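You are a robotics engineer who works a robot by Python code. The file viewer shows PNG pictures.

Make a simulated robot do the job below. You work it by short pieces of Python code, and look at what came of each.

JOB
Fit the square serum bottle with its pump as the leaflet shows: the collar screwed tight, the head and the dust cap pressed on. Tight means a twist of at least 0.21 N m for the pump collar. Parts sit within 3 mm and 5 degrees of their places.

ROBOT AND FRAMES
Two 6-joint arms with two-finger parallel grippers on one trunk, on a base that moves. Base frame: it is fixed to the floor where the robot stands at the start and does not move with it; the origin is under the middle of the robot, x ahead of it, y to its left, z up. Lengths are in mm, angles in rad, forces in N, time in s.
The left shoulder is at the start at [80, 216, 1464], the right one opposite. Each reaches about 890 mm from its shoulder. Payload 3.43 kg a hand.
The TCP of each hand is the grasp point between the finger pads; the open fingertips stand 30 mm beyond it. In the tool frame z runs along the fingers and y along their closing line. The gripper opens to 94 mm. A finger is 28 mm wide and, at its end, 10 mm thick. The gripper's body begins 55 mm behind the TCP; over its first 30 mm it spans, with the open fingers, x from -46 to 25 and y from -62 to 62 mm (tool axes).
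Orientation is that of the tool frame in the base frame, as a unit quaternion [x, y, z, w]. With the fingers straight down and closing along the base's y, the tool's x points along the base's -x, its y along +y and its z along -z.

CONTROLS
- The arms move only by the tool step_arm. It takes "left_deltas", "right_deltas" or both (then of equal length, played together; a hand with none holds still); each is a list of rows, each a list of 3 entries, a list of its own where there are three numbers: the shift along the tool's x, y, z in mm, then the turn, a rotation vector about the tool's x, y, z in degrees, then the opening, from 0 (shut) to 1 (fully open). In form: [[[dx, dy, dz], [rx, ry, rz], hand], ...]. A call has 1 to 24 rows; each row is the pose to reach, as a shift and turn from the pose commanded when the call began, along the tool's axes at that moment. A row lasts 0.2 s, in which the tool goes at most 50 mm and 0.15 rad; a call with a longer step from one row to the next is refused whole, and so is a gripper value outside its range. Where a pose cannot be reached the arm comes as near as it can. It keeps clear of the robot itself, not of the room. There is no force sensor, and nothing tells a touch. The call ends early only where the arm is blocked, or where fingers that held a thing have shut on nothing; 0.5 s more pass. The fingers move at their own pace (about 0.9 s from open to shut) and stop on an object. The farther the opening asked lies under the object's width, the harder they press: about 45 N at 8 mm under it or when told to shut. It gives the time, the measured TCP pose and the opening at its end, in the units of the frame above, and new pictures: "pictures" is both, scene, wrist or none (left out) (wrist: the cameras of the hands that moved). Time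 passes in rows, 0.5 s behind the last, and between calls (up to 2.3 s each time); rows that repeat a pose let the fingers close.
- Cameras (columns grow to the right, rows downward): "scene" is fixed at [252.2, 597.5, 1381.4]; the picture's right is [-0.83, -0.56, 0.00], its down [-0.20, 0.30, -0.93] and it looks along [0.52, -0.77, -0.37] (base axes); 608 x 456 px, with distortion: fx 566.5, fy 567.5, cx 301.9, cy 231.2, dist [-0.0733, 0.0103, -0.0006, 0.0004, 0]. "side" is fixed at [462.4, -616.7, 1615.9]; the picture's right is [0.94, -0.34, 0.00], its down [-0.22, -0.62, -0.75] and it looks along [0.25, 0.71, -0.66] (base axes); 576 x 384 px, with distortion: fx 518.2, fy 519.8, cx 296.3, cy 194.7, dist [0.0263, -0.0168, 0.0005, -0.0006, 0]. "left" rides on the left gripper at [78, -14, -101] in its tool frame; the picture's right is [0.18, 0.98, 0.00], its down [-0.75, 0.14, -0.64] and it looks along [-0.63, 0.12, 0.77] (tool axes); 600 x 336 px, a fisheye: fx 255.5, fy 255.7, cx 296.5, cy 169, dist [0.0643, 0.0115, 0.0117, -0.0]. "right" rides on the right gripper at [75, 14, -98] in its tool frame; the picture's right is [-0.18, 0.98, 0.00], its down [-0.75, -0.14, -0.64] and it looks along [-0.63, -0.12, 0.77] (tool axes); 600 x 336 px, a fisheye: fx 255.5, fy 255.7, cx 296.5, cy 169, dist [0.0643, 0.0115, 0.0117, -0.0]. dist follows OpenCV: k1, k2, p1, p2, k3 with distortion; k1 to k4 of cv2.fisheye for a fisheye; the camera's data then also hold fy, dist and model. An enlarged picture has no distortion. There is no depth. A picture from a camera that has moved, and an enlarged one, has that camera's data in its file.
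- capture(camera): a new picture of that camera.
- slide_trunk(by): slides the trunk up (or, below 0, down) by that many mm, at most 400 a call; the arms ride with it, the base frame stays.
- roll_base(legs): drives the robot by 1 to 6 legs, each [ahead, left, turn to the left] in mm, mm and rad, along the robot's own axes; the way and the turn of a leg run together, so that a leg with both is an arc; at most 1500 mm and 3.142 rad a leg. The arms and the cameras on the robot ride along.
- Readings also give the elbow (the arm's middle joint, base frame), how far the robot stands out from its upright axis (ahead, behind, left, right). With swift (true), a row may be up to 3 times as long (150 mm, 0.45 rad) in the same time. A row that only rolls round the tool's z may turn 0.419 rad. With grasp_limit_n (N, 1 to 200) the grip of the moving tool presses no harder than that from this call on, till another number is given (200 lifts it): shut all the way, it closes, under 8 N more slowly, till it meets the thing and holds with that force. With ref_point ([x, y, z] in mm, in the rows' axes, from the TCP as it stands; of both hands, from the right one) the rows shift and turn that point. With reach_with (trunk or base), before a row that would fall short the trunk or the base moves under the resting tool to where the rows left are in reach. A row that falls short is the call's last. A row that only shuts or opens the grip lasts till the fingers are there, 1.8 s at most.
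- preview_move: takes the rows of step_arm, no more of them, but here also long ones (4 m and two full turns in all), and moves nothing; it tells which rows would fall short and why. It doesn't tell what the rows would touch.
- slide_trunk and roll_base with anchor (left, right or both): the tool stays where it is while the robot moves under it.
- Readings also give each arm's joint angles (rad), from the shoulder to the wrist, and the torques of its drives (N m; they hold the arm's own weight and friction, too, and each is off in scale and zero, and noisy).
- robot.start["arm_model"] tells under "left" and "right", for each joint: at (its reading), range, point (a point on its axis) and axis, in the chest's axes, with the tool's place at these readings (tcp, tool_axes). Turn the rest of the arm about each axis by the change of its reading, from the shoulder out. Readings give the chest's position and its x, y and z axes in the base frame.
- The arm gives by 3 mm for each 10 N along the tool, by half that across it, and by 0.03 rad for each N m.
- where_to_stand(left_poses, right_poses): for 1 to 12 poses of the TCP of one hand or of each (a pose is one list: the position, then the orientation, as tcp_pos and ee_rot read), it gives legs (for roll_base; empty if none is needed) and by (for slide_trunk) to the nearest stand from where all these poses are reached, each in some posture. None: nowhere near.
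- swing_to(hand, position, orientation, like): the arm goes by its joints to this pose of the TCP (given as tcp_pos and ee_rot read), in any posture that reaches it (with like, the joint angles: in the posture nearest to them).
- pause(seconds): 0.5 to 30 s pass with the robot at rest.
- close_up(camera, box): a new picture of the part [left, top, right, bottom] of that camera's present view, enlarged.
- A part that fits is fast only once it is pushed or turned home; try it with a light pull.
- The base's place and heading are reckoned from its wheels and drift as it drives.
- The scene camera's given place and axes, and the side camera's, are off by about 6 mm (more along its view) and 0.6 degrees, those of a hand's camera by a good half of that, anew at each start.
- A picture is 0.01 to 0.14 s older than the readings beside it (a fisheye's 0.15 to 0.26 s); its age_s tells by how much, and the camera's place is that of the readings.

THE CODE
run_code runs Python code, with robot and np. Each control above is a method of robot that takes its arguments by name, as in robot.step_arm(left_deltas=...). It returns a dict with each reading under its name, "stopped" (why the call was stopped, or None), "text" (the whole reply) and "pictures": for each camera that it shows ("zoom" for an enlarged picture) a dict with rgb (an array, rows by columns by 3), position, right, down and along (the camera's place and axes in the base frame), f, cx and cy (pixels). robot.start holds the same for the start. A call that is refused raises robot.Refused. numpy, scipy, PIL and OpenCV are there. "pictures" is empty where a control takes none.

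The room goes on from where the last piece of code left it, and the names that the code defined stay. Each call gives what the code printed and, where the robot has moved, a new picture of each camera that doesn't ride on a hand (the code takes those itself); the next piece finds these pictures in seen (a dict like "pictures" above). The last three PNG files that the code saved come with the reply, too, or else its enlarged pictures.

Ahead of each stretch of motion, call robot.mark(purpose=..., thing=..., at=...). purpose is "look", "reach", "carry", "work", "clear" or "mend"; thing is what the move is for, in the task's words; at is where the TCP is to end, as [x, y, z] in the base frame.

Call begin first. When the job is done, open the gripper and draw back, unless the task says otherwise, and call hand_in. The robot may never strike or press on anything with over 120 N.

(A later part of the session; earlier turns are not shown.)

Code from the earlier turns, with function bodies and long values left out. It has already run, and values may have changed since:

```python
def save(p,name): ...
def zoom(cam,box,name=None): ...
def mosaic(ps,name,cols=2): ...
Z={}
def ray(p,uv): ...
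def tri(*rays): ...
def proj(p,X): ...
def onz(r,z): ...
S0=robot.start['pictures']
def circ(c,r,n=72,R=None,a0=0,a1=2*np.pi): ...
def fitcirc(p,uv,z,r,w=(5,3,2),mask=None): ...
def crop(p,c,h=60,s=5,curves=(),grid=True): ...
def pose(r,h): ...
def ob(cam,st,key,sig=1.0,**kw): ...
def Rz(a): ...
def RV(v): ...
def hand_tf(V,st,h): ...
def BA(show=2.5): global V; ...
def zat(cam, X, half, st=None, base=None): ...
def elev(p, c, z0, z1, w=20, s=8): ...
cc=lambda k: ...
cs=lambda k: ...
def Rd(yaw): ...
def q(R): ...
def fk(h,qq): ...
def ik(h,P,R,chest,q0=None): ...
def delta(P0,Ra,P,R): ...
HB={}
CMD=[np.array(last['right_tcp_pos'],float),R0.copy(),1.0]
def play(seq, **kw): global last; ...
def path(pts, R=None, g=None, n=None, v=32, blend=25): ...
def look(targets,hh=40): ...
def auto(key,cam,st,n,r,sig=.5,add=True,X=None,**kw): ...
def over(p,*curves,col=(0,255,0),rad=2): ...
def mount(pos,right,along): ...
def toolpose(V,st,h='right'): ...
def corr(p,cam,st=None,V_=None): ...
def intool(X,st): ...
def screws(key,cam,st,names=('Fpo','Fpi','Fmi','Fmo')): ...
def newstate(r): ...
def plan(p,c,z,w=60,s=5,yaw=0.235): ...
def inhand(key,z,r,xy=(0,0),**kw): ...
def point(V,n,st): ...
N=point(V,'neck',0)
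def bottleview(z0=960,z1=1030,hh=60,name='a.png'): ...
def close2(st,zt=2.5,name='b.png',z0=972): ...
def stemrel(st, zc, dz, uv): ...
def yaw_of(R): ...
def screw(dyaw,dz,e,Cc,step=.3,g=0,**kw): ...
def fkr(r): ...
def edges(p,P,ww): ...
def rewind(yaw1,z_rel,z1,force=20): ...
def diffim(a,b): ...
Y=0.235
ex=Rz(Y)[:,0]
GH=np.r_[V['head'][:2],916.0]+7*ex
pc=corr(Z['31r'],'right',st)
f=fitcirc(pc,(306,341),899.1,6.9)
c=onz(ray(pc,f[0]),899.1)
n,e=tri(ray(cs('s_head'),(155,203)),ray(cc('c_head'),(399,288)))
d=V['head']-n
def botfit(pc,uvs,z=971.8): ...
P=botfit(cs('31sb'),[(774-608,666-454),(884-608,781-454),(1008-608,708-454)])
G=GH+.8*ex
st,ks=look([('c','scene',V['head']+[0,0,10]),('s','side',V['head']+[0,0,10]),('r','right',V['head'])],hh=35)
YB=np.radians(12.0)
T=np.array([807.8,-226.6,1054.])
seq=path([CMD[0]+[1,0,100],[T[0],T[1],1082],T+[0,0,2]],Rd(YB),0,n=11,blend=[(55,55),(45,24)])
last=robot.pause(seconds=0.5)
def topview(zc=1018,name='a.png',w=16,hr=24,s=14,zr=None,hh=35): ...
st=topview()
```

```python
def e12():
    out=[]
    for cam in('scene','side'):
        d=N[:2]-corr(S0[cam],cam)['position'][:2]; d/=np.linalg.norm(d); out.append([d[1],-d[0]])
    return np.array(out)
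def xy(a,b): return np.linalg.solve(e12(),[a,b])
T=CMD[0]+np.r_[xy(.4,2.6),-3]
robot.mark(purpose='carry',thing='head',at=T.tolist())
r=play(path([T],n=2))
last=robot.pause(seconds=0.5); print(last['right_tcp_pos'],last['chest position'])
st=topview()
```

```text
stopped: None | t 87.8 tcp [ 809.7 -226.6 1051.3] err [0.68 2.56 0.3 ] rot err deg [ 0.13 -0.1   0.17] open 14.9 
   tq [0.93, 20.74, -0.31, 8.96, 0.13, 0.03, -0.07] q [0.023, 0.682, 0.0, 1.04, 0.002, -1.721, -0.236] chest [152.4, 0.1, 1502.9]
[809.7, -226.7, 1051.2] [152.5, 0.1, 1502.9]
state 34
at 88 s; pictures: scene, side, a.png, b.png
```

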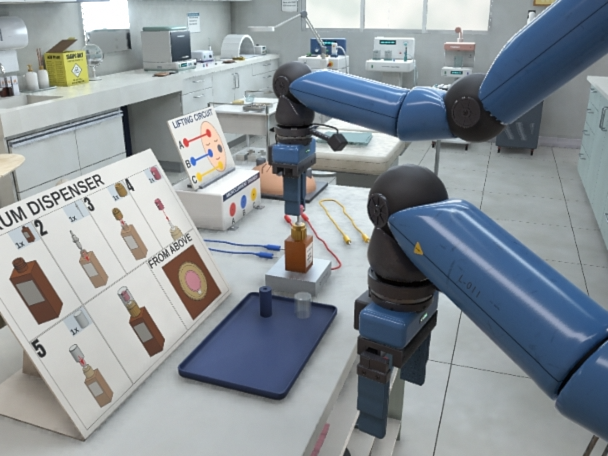

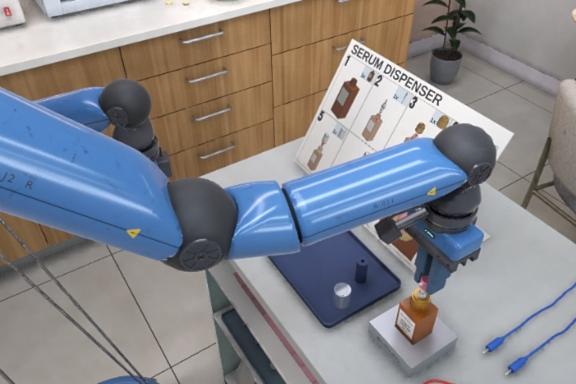

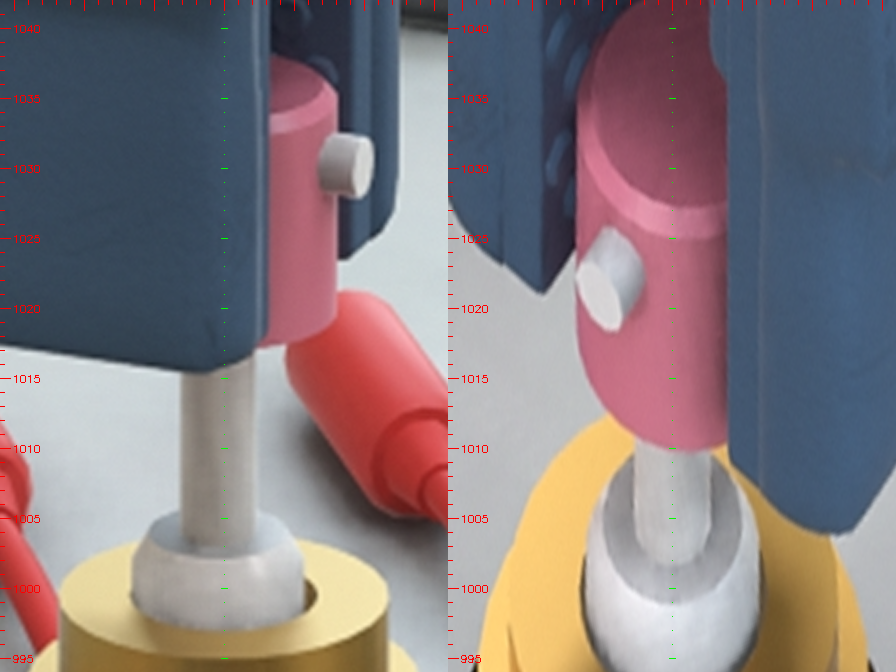

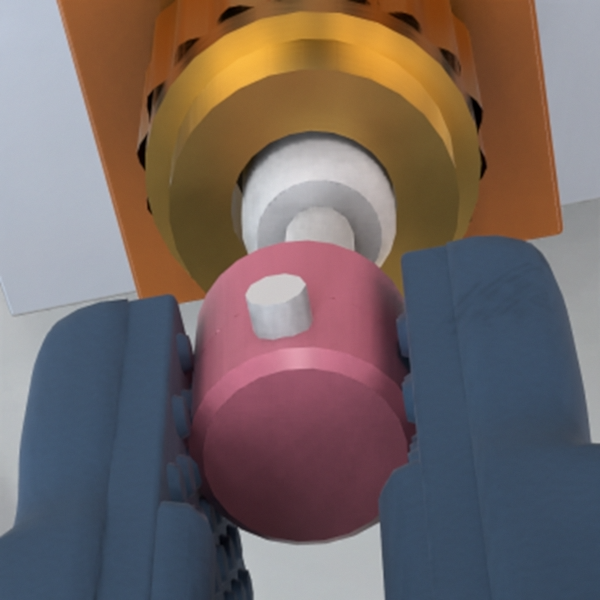

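```python
T=CMD[0]+np.array([-.3,1.1,-1.6])
robot.mark(purpose='carry',thing='head',at=T.tolist())
r=play([(T,CMD[1],0)])
last=robot.pause(seconds=0.5); print(last['right_tcp_pos'],last['chest position'],last['right_joint angles'])
st=topview()
```

```text
stopped: None | t 88.8 tcp [ 809.4 -227.3 1050.1] err [0.68 0.76 0.7 ] rot err deg [ 0.13 -0.1   0.17] open 14.9 
   tq [0.58, 20.63, -0.26, 9.03, 0.02, 0.12, -0.02] q [0.021, 0.681, 0.0, 1.04, 0.002, -1.719, -0.234] chest [152.4, -0.0, 1502.9]
[809.3, -227.3, 1050.1] [152.4, 0.1, 1502.9] [0.021, 0.681, 0.0, 1.04, 0.002, -1.719, -0.234]
state 35
at 89 s; pictures: scene, side, a.png, b.png
```

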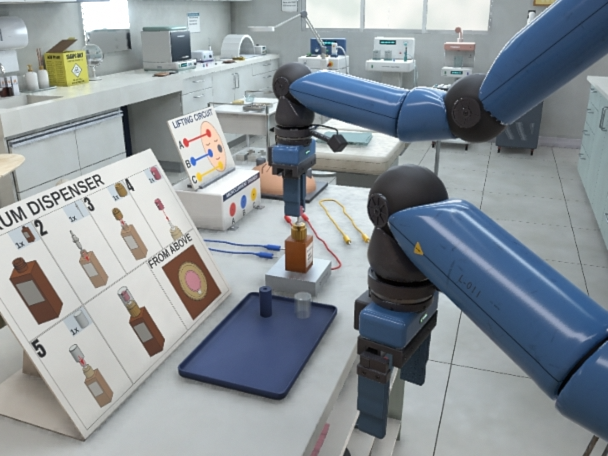

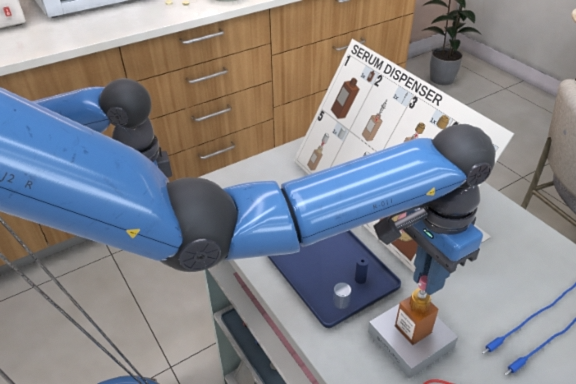

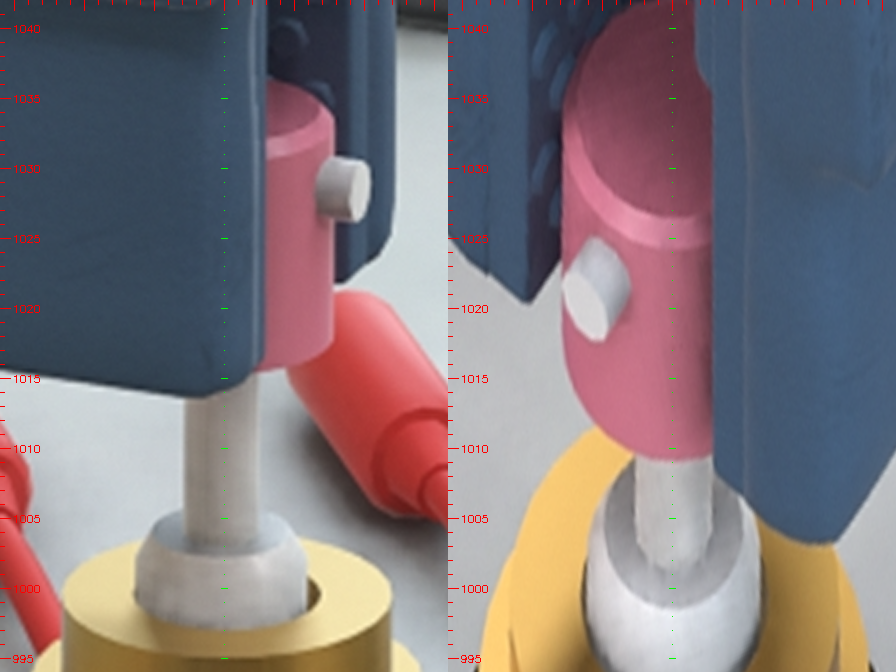

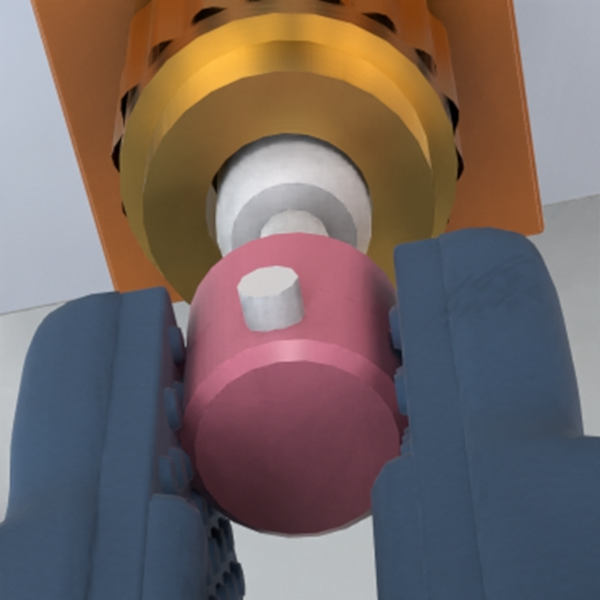

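```python
pc=corr(Z['35r'],'right',35); zt=toolpose(V,35)[0][2]-17.0
f=fitcirc(pc,(297,447),zt,7); c=onz(ray(pc,f[0]),zt); n=onz(ray(pc,(268,283)),zt-4.7); d=c-n; a1=np.degrees(np.arctan2(d[1],d[0]))
d=onz(ray(pc,(541,231)),971.8)-onz(ray(pc,(512,0)),971.8); a2=np.degrees(np.arctan2(d[1],d[0]))
d=onz(ray(pc,(115,290)),971.8)-onz(ray(pc,(32,0)),971.8); a3=np.degrees(np.arctan2(d[1],d[0]))
print(f,a1,a2,a3)
assert abs(a1-(a2+a3)/2)<2.5
H0=CMD[0][:2].copy()
robot.mark(purpose='work',thing='head',at=[*H0,1042])
r=play([(np.r_[H0,z],CMD[1],0) for z in (1048.2,1046.8,1045.3,1043.7,1042)])
st=topview()
```

```text
(array([296.82, 449.8 ]), np.float64(7.03), 0.21, 56) 11.901841714943098 12.205080172355702 12.771613816802702
stopped: None | t 90.6 tcp [ 808.4 -226.8 1046.9] err [-0.32  1.26  4.9 ] rot err deg [ 0.14 -0.22  0.17] open 14.9 
   tq [1.26, 16.85, -0.34, 6.23, -0.11, -0.1, -0.06] q [0.023, 0.679, 0.0, 1.03, 0.002, -1.705, -0.234] chest [152.3, -0.0, 1503.0]
state 36
at 91 s; pictures: scene, side, a.png, b.png
```

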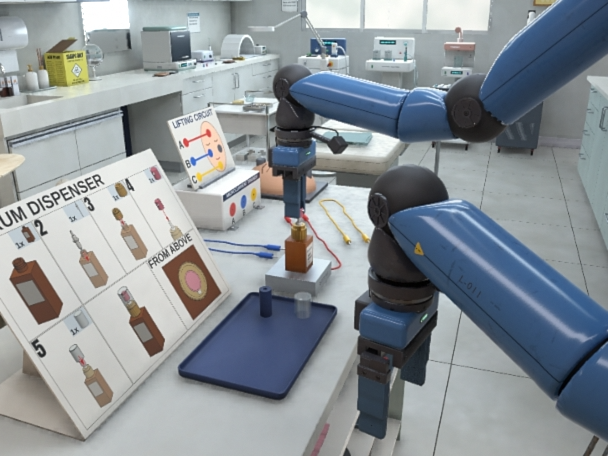

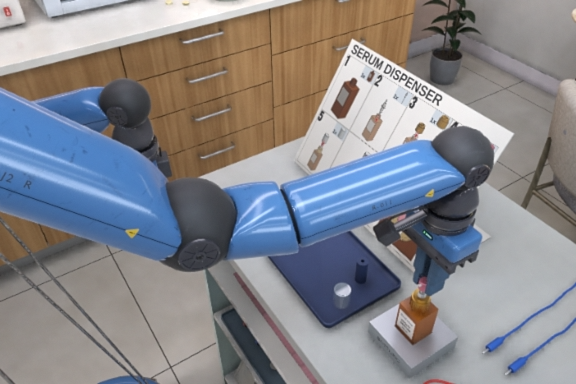

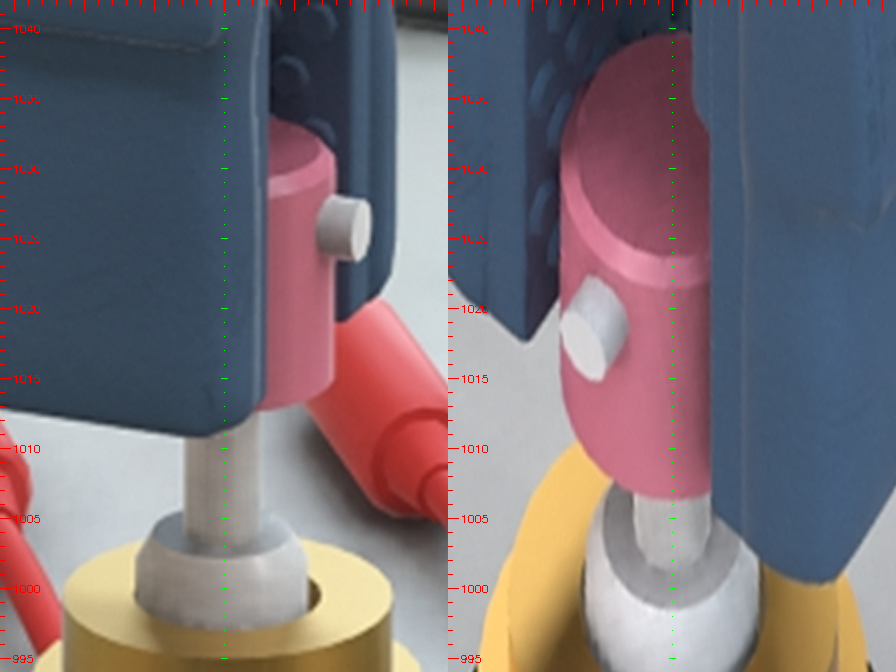

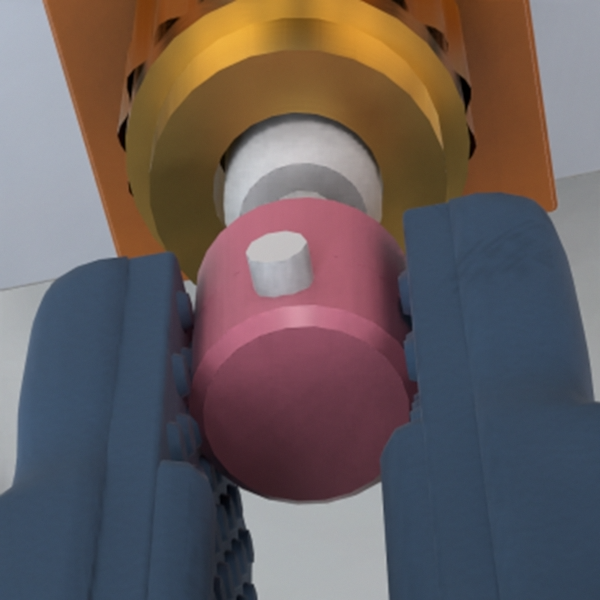

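```python
robot.mark(purpose='work',thing='head',at=[*H0,1040])
r=play([(np.r_[H0,z],CMD[1],0) for z in (1040,1037.5,1035,1032.5,1030)])
st=topview(); inhand(f'{st}r',17.3,7,(6.5,0),w=(8,4,2))
```

```text
stopped: None | t 91.6 tcp [ 809.  -226.1 1042.7] err [ 0.28  1.96 12.7 ] rot err deg [ 0.04 -0.34  0.17] open 14.9 
   tq [1.61, 11.43, -0.25, 2.95, -0.35, 0.7, -0.03] q [0.024, 0.688, 0.0, 0.991, 0.003, -1.677, -0.236] chest [149.0, 1.2, 1503.8]
state 37
37r in tool [ 6.59 -0.13 17.3 ] (array([314.18, 389.85]), np.float64(7.04), 0.26, 55)
at 92 s; pictures: scene, side, a.png, b.png
```

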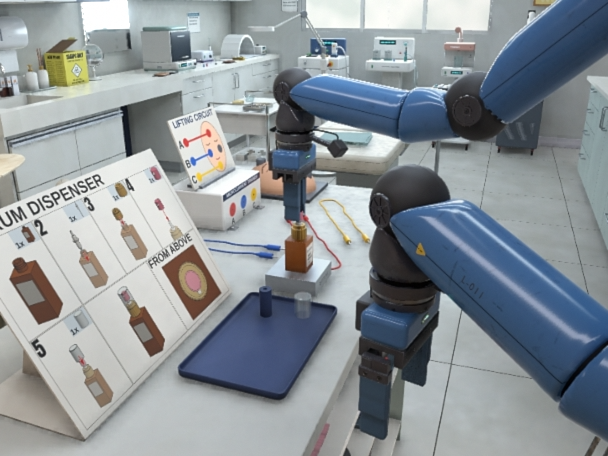

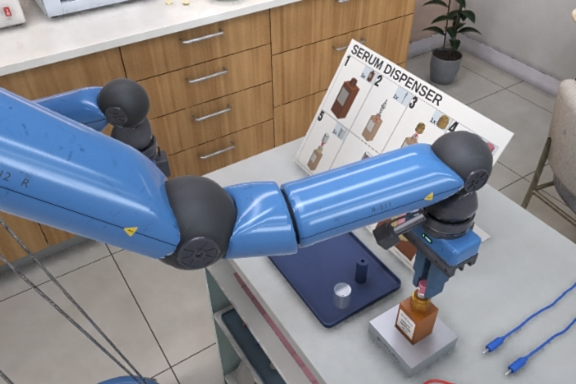

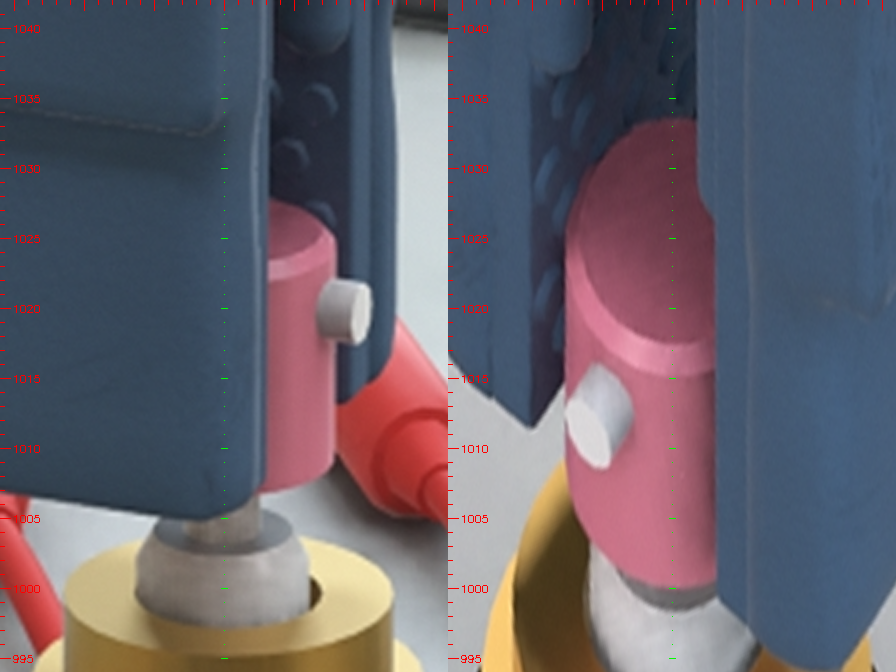

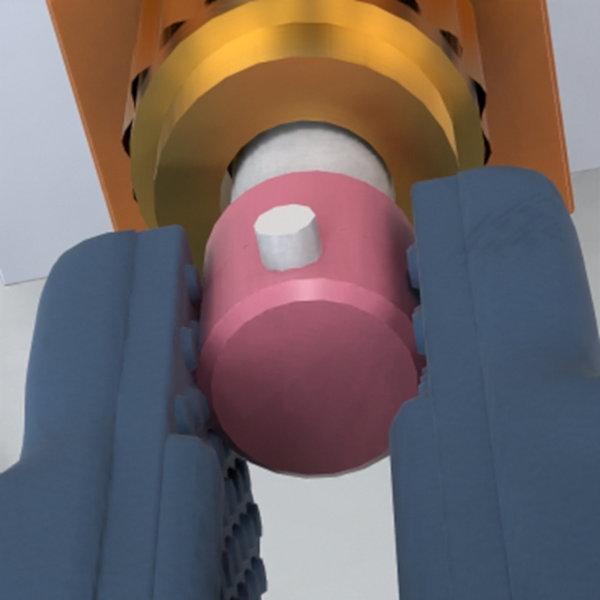

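```python
robot.mark(purpose='work',thing='head',at=[*H0,1041])
r=play([(np.r_[H0,z],CMD[1],0) for z in (1028,1026,1024)])
st=topview(); inhand(f'{st}r',17.3,7,(6.5,0),w=(8,4,2))
```

```text
stopped: None | t 92.4 tcp [ 809.2 -226.2 1042.5] err [ 0.48  1.86 18.5 ] rot err deg [ 0.04 -0.34  0.17] open 15.0 
   tq [2.01, 6.46, -0.17, 0.2, -0.48, 1.21, -0.07] q [0.024, 0.696, 0.0, 0.974, 0.003, -1.669, -0.236] chest [147.6, 2.5, 1504.1]
state 38
38r in tool [ 6.59 -0.13 17.3 ] (array([314.22, 389.87]), np.float64(7.04), 0.25, 58)
at 92 s; pictures: scene, side, a.png, b.png
```

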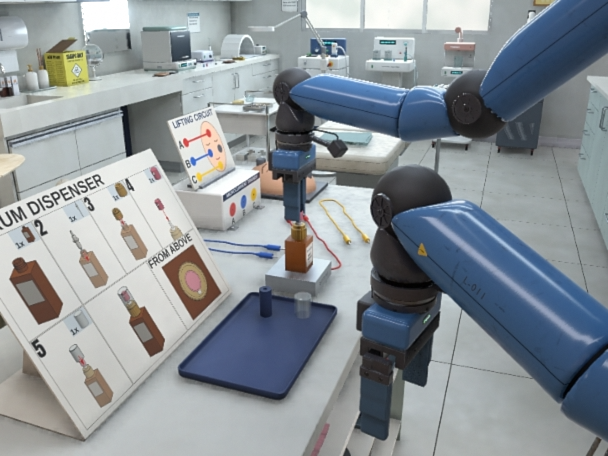

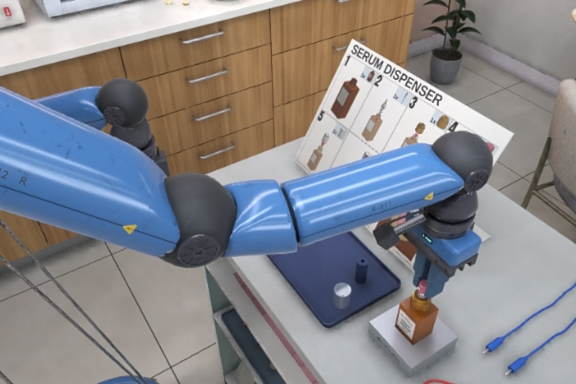

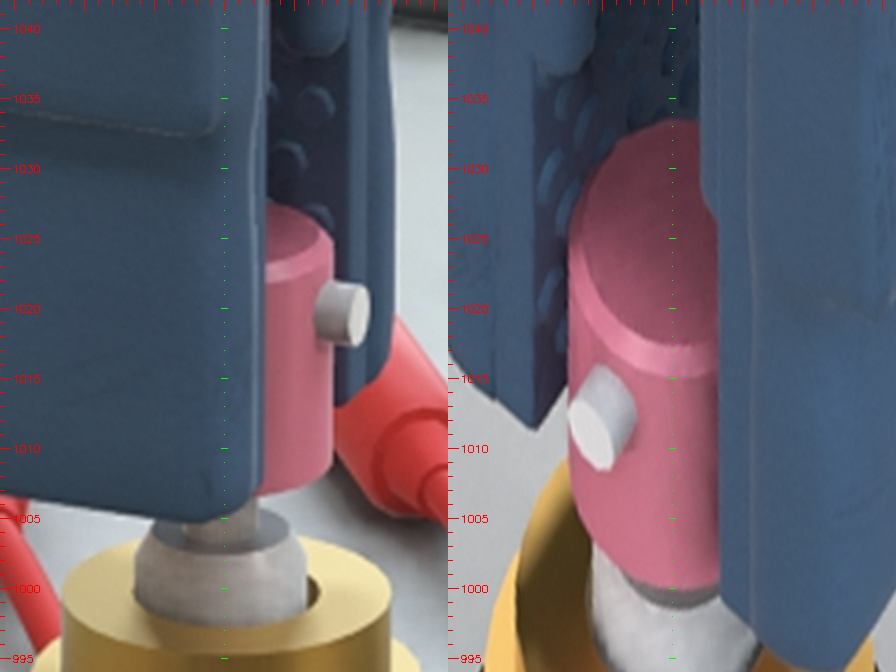

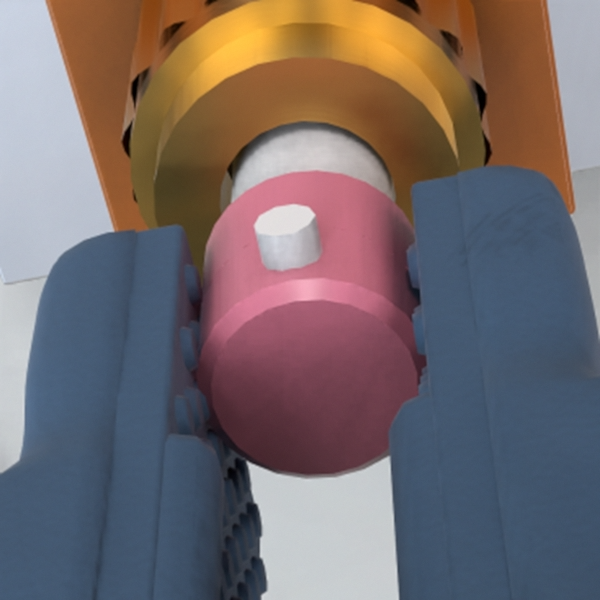

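```python
robot.mark(purpose='work',thing='head',at=[*H0,1044])
H1=H0+[0,.4]
r=play([(np.r_[H1,z],CMD[1],0) for z in (1026.5,1031,1036,1040,1042.5,1044)])
st=topview()
```

```text
stopped: None | t 94.1 tcp [ 808.6 -227.9 1043. ] err [-0.12 -0.24 -1.  ] rot err deg [0.11 0.01 0.29] open 14.9 
   tq [0.79, 22.61, -0.24, 9.13, 0.08, 0.11, -0.06] q [0.024, 0.681, 0.0, 1.018, 0.002, -1.698, -0.236] chest [152.9, 0.5, 1503.0]
state 39
at 94 s; pictures: scene, side, a.png, b.png
```

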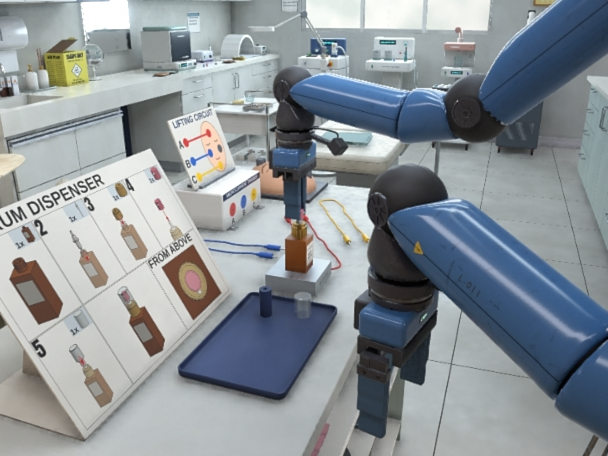

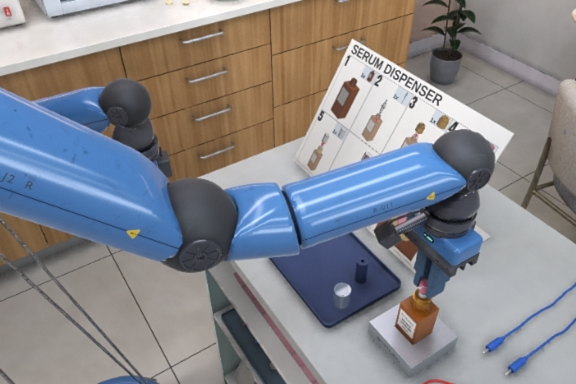

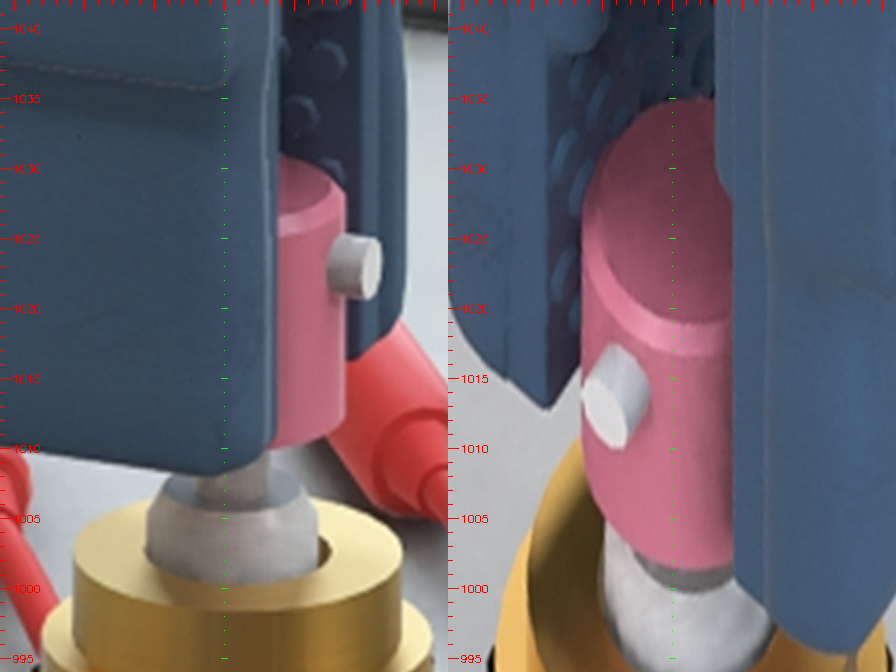

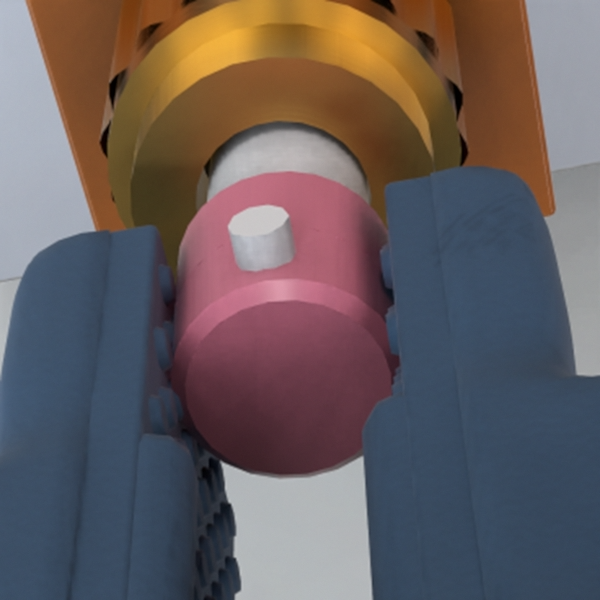

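```python
H2=H1+[0,1.0]
robot.mark(purpose='clear',thing='head',at=[*H2,1040])
r=play([(np.r_[H2,1041.5],CMD[1],0),(np.r_[H2,1040],CMD[1],0),(np.r_[H2,1040],CMD[1],.34)])
GC=np.array([V['cap'][0]-.6,V['cap'][1]-.2,927.5]); T=GC+[0,0,28]
robot.mark(purpose='reach',thing='dust cap',at=GC.tolist())
seq=path([[*H2,1082],[T[0],T[1],1035],T+[0,0,2]],Rd(YB),0.45,n=9,blend=[(20,35),(45,35)]); seq.append((T,Rd(YB),.45))
print(np.array([s[0] for s in seq]))
r=play(seq)
st,ks=look([('c','scene',V['cap']+[0,0,5]),('s','side',V['cap']+[0,0,5]),('r','right',V['cap']),('sb','side',N+[0,0,0])],hh=50)
mosaic([Z[k] for k in ks],'a.png'); inhand(ks[2],36.3,14.4,w=(14,8,4,2))
```

```text
stopped: None | t 95.1 tcp [ 809.4 -227.5 1040.9] err [ 0.68 -0.84  0.9 ] rot err deg [0.11 0.01 0.29] open 31.9 
   tq [0.72, 20.53, -0.19, 8.57, 0.08, 0.05, -0.04] q [0.023, 0.684, 0.0, 1.004, 0.002, -1.686, -0.234] chest [153.4, 0.2, 1503.0]
[[ 808.72 -226.66 1053.7 ]
 [ 804.02 -221.01 1073.85]
 [ 785.21 -198.43 1069.18]
 [ 764.45 -173.5  1057.86]
 [ 742.99 -147.75 1045.53]
 [ 726.46 -127.89 1023.68]
 [ 722.51 -123.16  994.54]
 [ 722.51 -123.16  971.2 ]
 [ 722.51 -123.16  957.5 ]
 [ 722.51 -123.16  955.5 ]]
stopped: None | t 97.4 tcp [ 722.5 -122.8  957. ] err [-0.01  0.36  1.5 ] rot err deg [0.11 0.01 0.29] open 42.1 
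   tq [0.84, 17.09, -0.17, 8.76, 0.13, 0.06, -0.08] q [-0.185, 0.417, 0.0, 1.189, 0.002, -1.607, -0.026] chest [152.8, 0.6, 1503.0]
state 40 ['40c', '40s', '40r', '40sb']
40r in tool [ 1.21 -0.06 36.3 ] (array([299.44, 308.33]), np.float64(14.22), 0.2, 68)
at 97 s; pictures: scene, side, a.png
```

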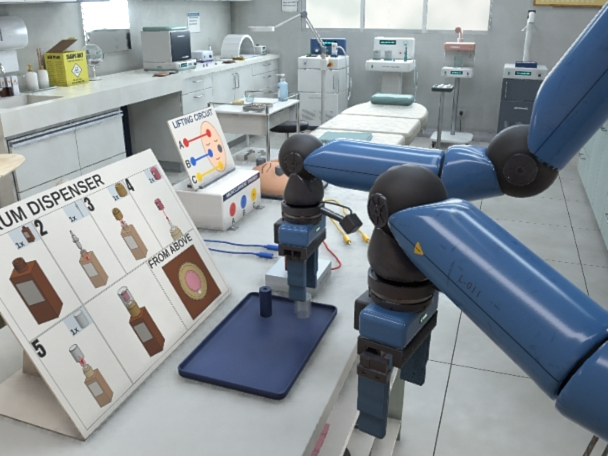

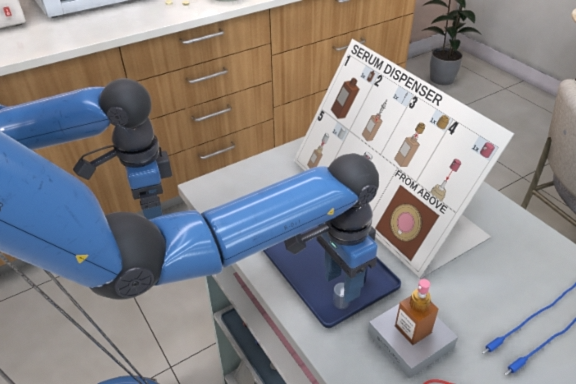

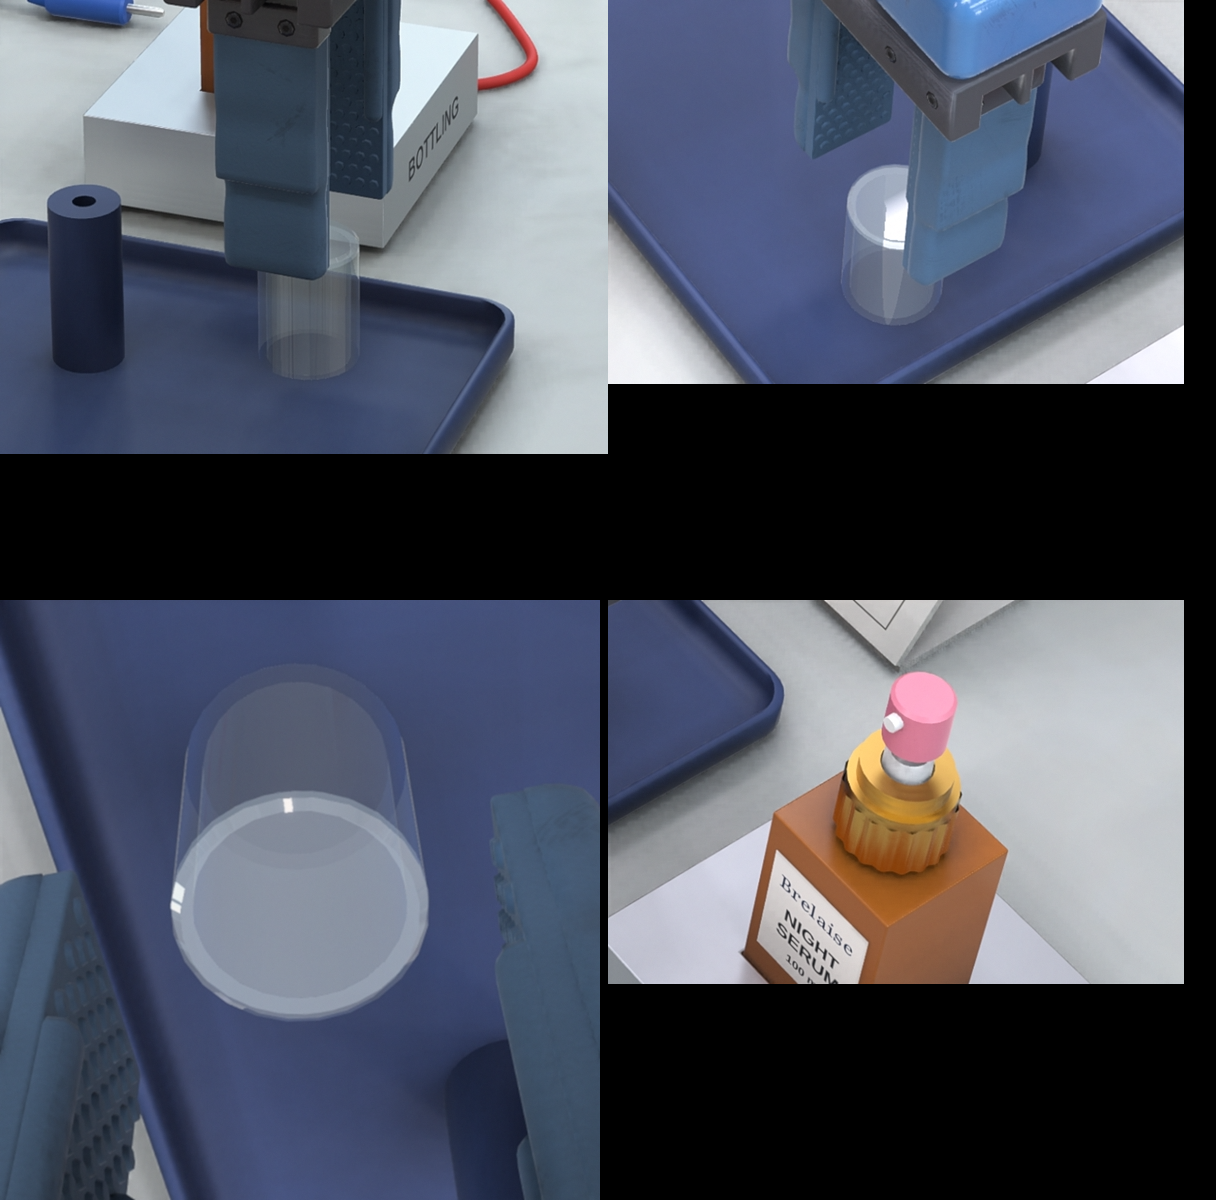

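```python
robot.mark(purpose='reach',thing='dust cap',at=GC.tolist())
r=play([(GC+[0,0,17],CMD[1],.42),(GC+[0,0,5],CMD[1],.4),(GC,CMD[1],.4),(GC,CMD[1],0)],grasp_limit_n=40)
assert 26<r['right_opening']<31
T=np.array([800.4,-228.6,1075.])
robot.mark(purpose='carry',thing='dust cap',at=T.tolist())
seq=path([CMD[0]+[4,-6,125],[T[0],T[1],1103],T+[0,0,2]],Rd(YB),0,n=11,blend=[(70,45),(35,24)]); seq.append((T,Rd(YB),0))
print(np.array([s[0] for s in seq]))
r=play(seq)
last=robot.pause(seconds=0.5); print(last['right_tcp_pos'],last['chest position'])
st=topview(zc=1022,w=22,hr=32,s=12,hh=55); inhand(f'{st}r',9,14.4,w=(14,8,4,2))
```

```text
stopped: None | t 99.3 tcp [ 723.1 -122.9  927.4] err [ 0.59  0.26 -0.1 ] rot err deg [0.1  0.13 0.29] open 28.0 
   tq [0.57, 17.39, -0.17, 8.02, 0.08, 0.13, -0.03] q [-0.187, 0.431, 0.0, 1.077, 0.002, -1.51, -0.026] chest [152.9, 0.5, 1503.0]
[[ 722.87 -123.69  938.72]
 [ 723.47 -124.58  957.25]
 [ 724.24 -125.75  981.47]
 [ 726.21 -128.53 1009.58]
 [ 732.   -136.45 1038.64]
 [ 743.94 -152.6  1062.62]
 [ 760.49 -174.88 1075.72]
 [ 776.13 -195.94 1086.41]
 [ 789.81 -214.35 1094.14]
 [ 799.38 -227.23 1088.  ]
 [ 800.4  -228.6  1077.  ]
 [ 800.4  -228.6  1075.  ]]
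stopped: None | t 102.2 tcp [ 799.1 -227.8 1075.5] err [-1.3  0.8  0.5] rot err deg [0.1  0.13 0.29] open 28.0 
   tq [0.58, 20.67, -0.21, 8.22, 0.1, 0.14, -0.03] q [0.024, 0.658, 0.0, 1.161, 0.002, -1.82, -0.237] chest [152.7, 0.5, 1503.0]
[799.3, -227.8, 1075.1] [152.9, 0.5, 1503.0]
state 41
41r in tool [-1.21  0.14  9.  ] (array([314.08, 513.25]), np.float64(14.95), 0.74, 54)
at 103 s; pictures: scene, side, a.png, b.png
```

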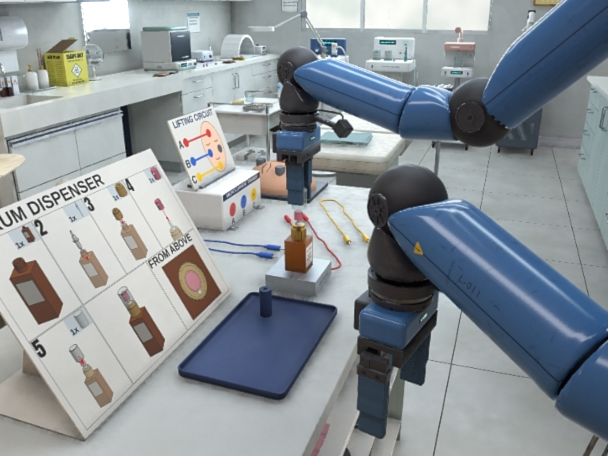

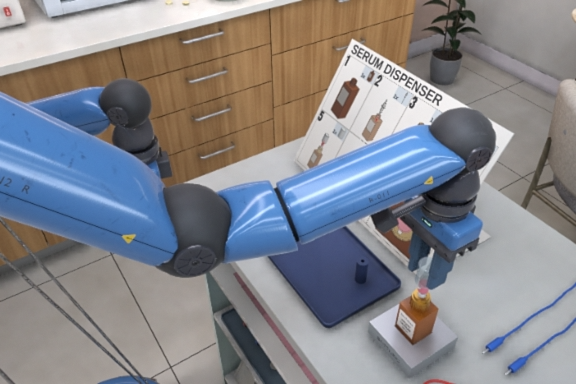

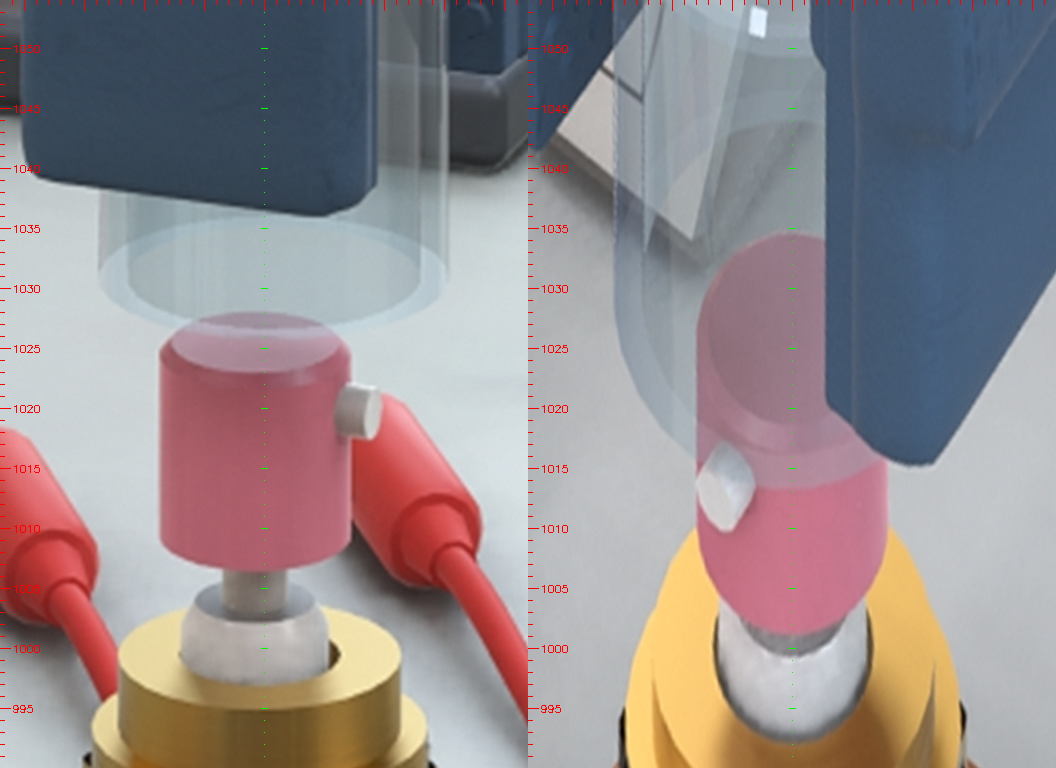

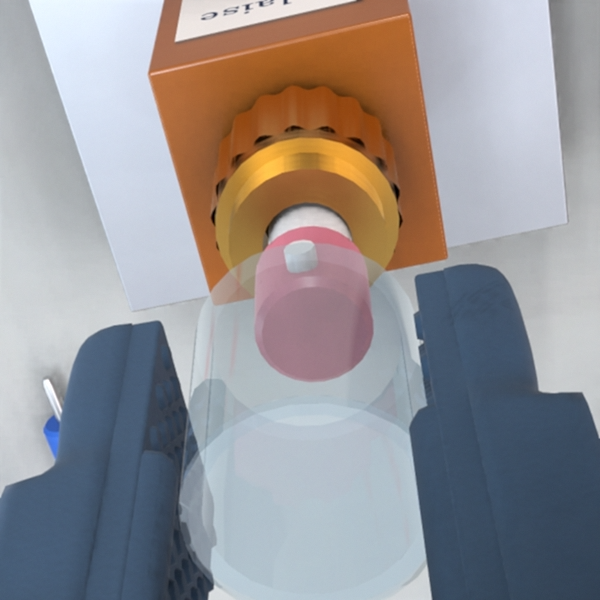

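```python
K0=CMD[0][:2]+xy(-1.13,.33)*.85
robot.mark(purpose='carry',thing='dust cap',at=[*K0,1045])
r=play([(np.r_[K0,z],CMD[1],0) for z in (1072,1066,1059,1052,1047,1045)])
last=robot.pause(seconds=0.5); print(last['right_tcp_pos'],last['chest position'])
st=topview(zc=1010,w=22,hr=28,s=12,hh=55)
```

```text
stopped: None | t 104.2 tcp [ 799.9 -227.1 1045.6] err [-1.31  0.99  0.6 ] rot err deg [0.1  0.13 0.29] open 28.0 
   tq [0.69, 21.01, -0.2, 8.49, 0.09, 0.12, -0.05] q [0.023, 0.649, 0.0, 1.079, 0.002, -1.731, -0.234] chest [153.0, 0.4, 1503.0]
[800.2, -227.1, 1045.4] [152.9, 0.4, 1503.0]
state 42
at 105 s; pictures: scene, side, a.png, b.png
```

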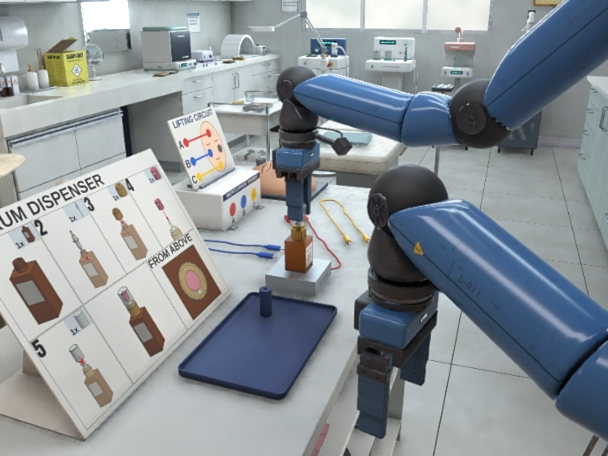

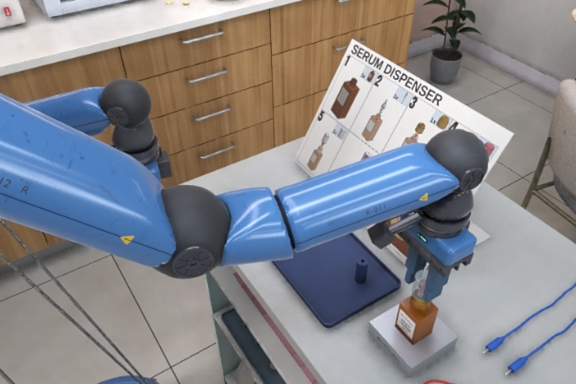

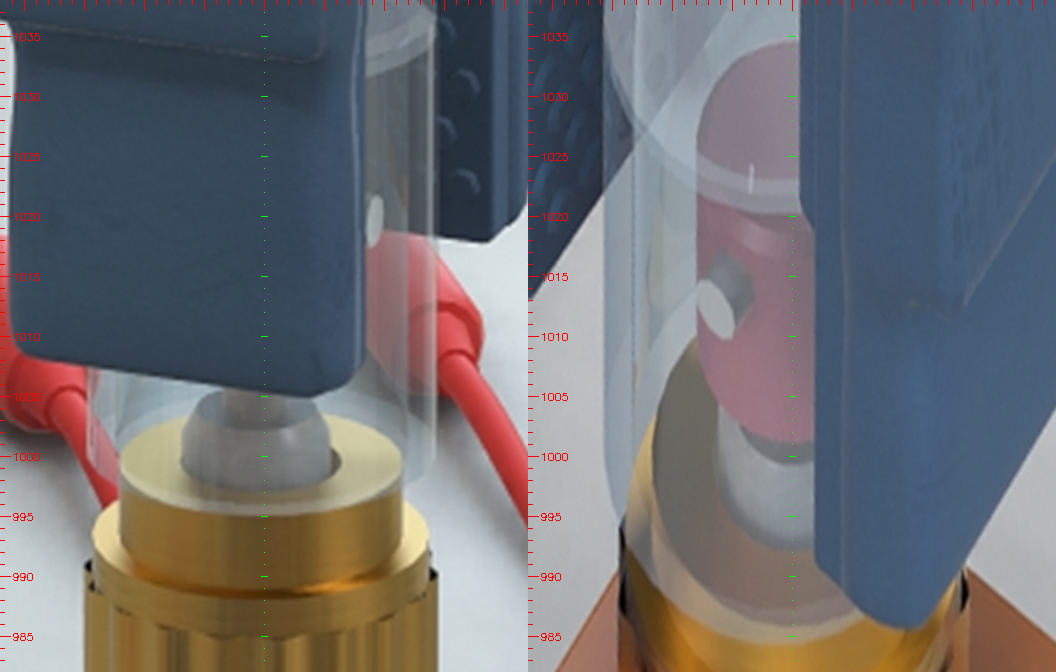

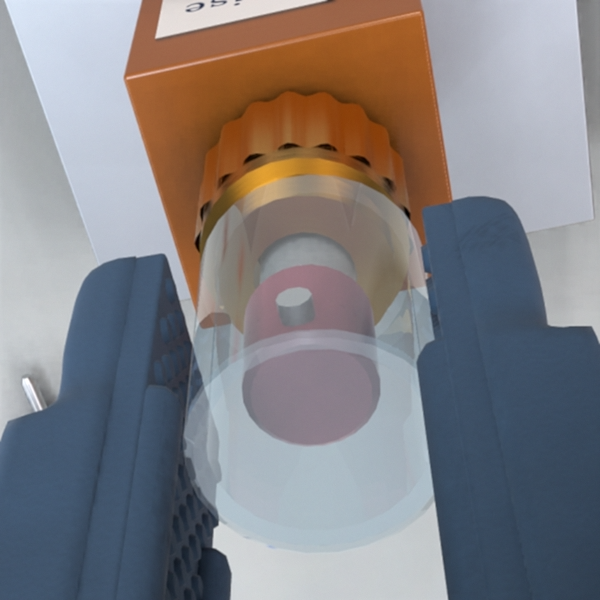

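```python
K1=K0+[.6,-.9]
robot.mark(purpose='carry',thing='dust cap',at=[*K1,1044.8])
r=play([(np.r_[K1,1044.8],CMD[1],0)])
last=robot.pause(seconds=0.5); print(last['right_tcp_pos'],last['chest position'],last['right_joint angles'])
st=topview(zc=1010,w=22,hr=28,s=12,hh=55)
```

```text
stopped: None | t 105.4 tcp [ 800.4 -228.9 1045.4] err [-1.41  0.09  0.6 ] rot err deg [0.1  0.13 0.29] open 28.0 
   tq [0.96, 20.4, -0.32, 8.96, 0.13, -0.01, -0.08] q [0.024, 0.653, 0.0, 1.077, 0.002, -1.73, -0.236] chest [153.0, 0.4, 1503.0]
[800.3, -228.9, 1045.4] [152.9, 0.4, 1503.0] [0.024, 0.651, 0.0, 1.077, 0.002, -1.73, -0.237]
state 43
at 106 s; pictures: scene, side, a.png, b.png
```

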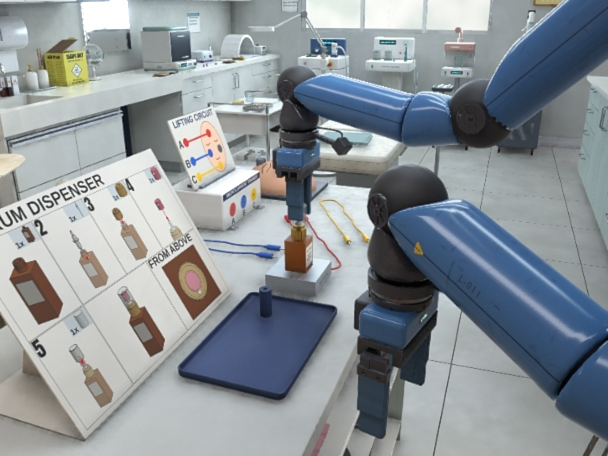

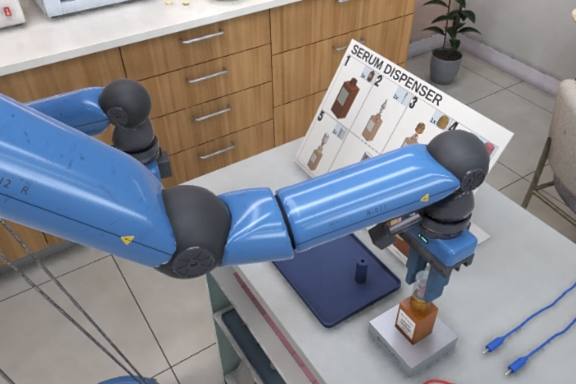

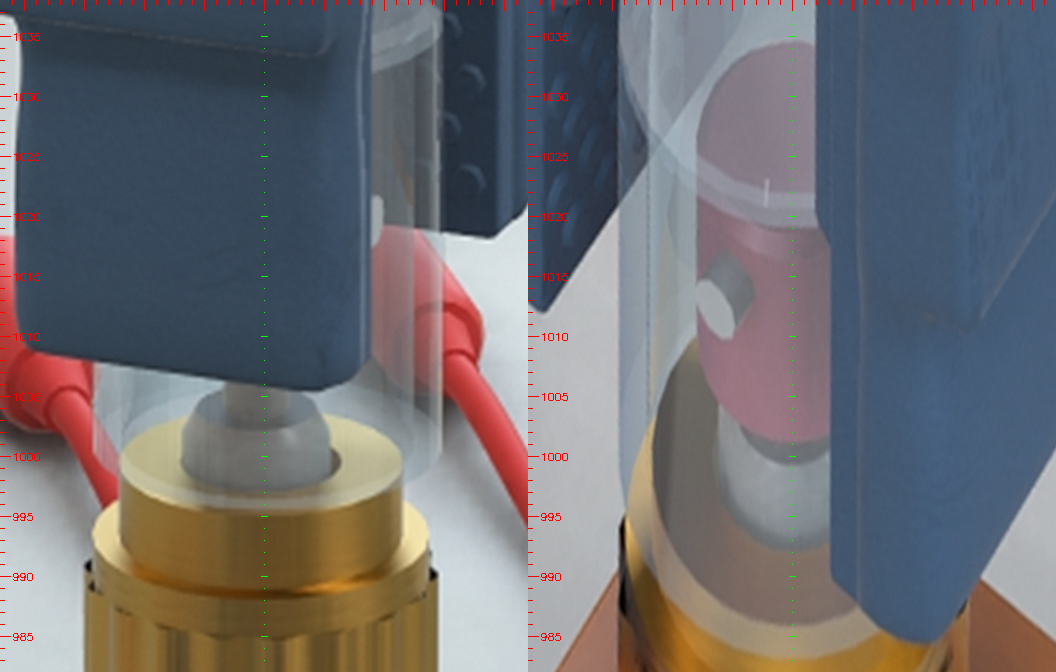

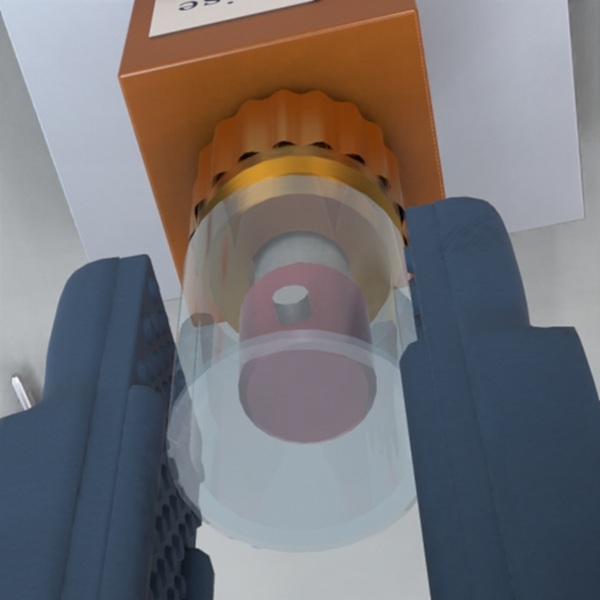

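```python
K2=K1+[.35,.3]
robot.mark(purpose='work',thing='dust cap',at=[*K2,1039])
r=play([(np.r_[K2,z],CMD[1],0) for z in (1044.3,1043.2,1042,1040.5,1039)])
st=topview(zc=1010,w=22,hr=28,s=12,hh=55)
```

```text
stopped: None | t 107.0 tcp [ 802.  -227.5 1042.8] err [-0.16  1.19  3.8 ] rot err deg [-0.01  0.11  0.29] open 28.0 
   tq [0.69, 17.94, -0.25, 6.78, 0.34, 0.36, -0.07] q [0.023, 0.66, 0.0, 1.054, 0.0, -1.716, -0.234] chest [149.8, 1.2, 1503.3]
state 44
at 107 s; pictures: scene, side, a.png, b.png
```

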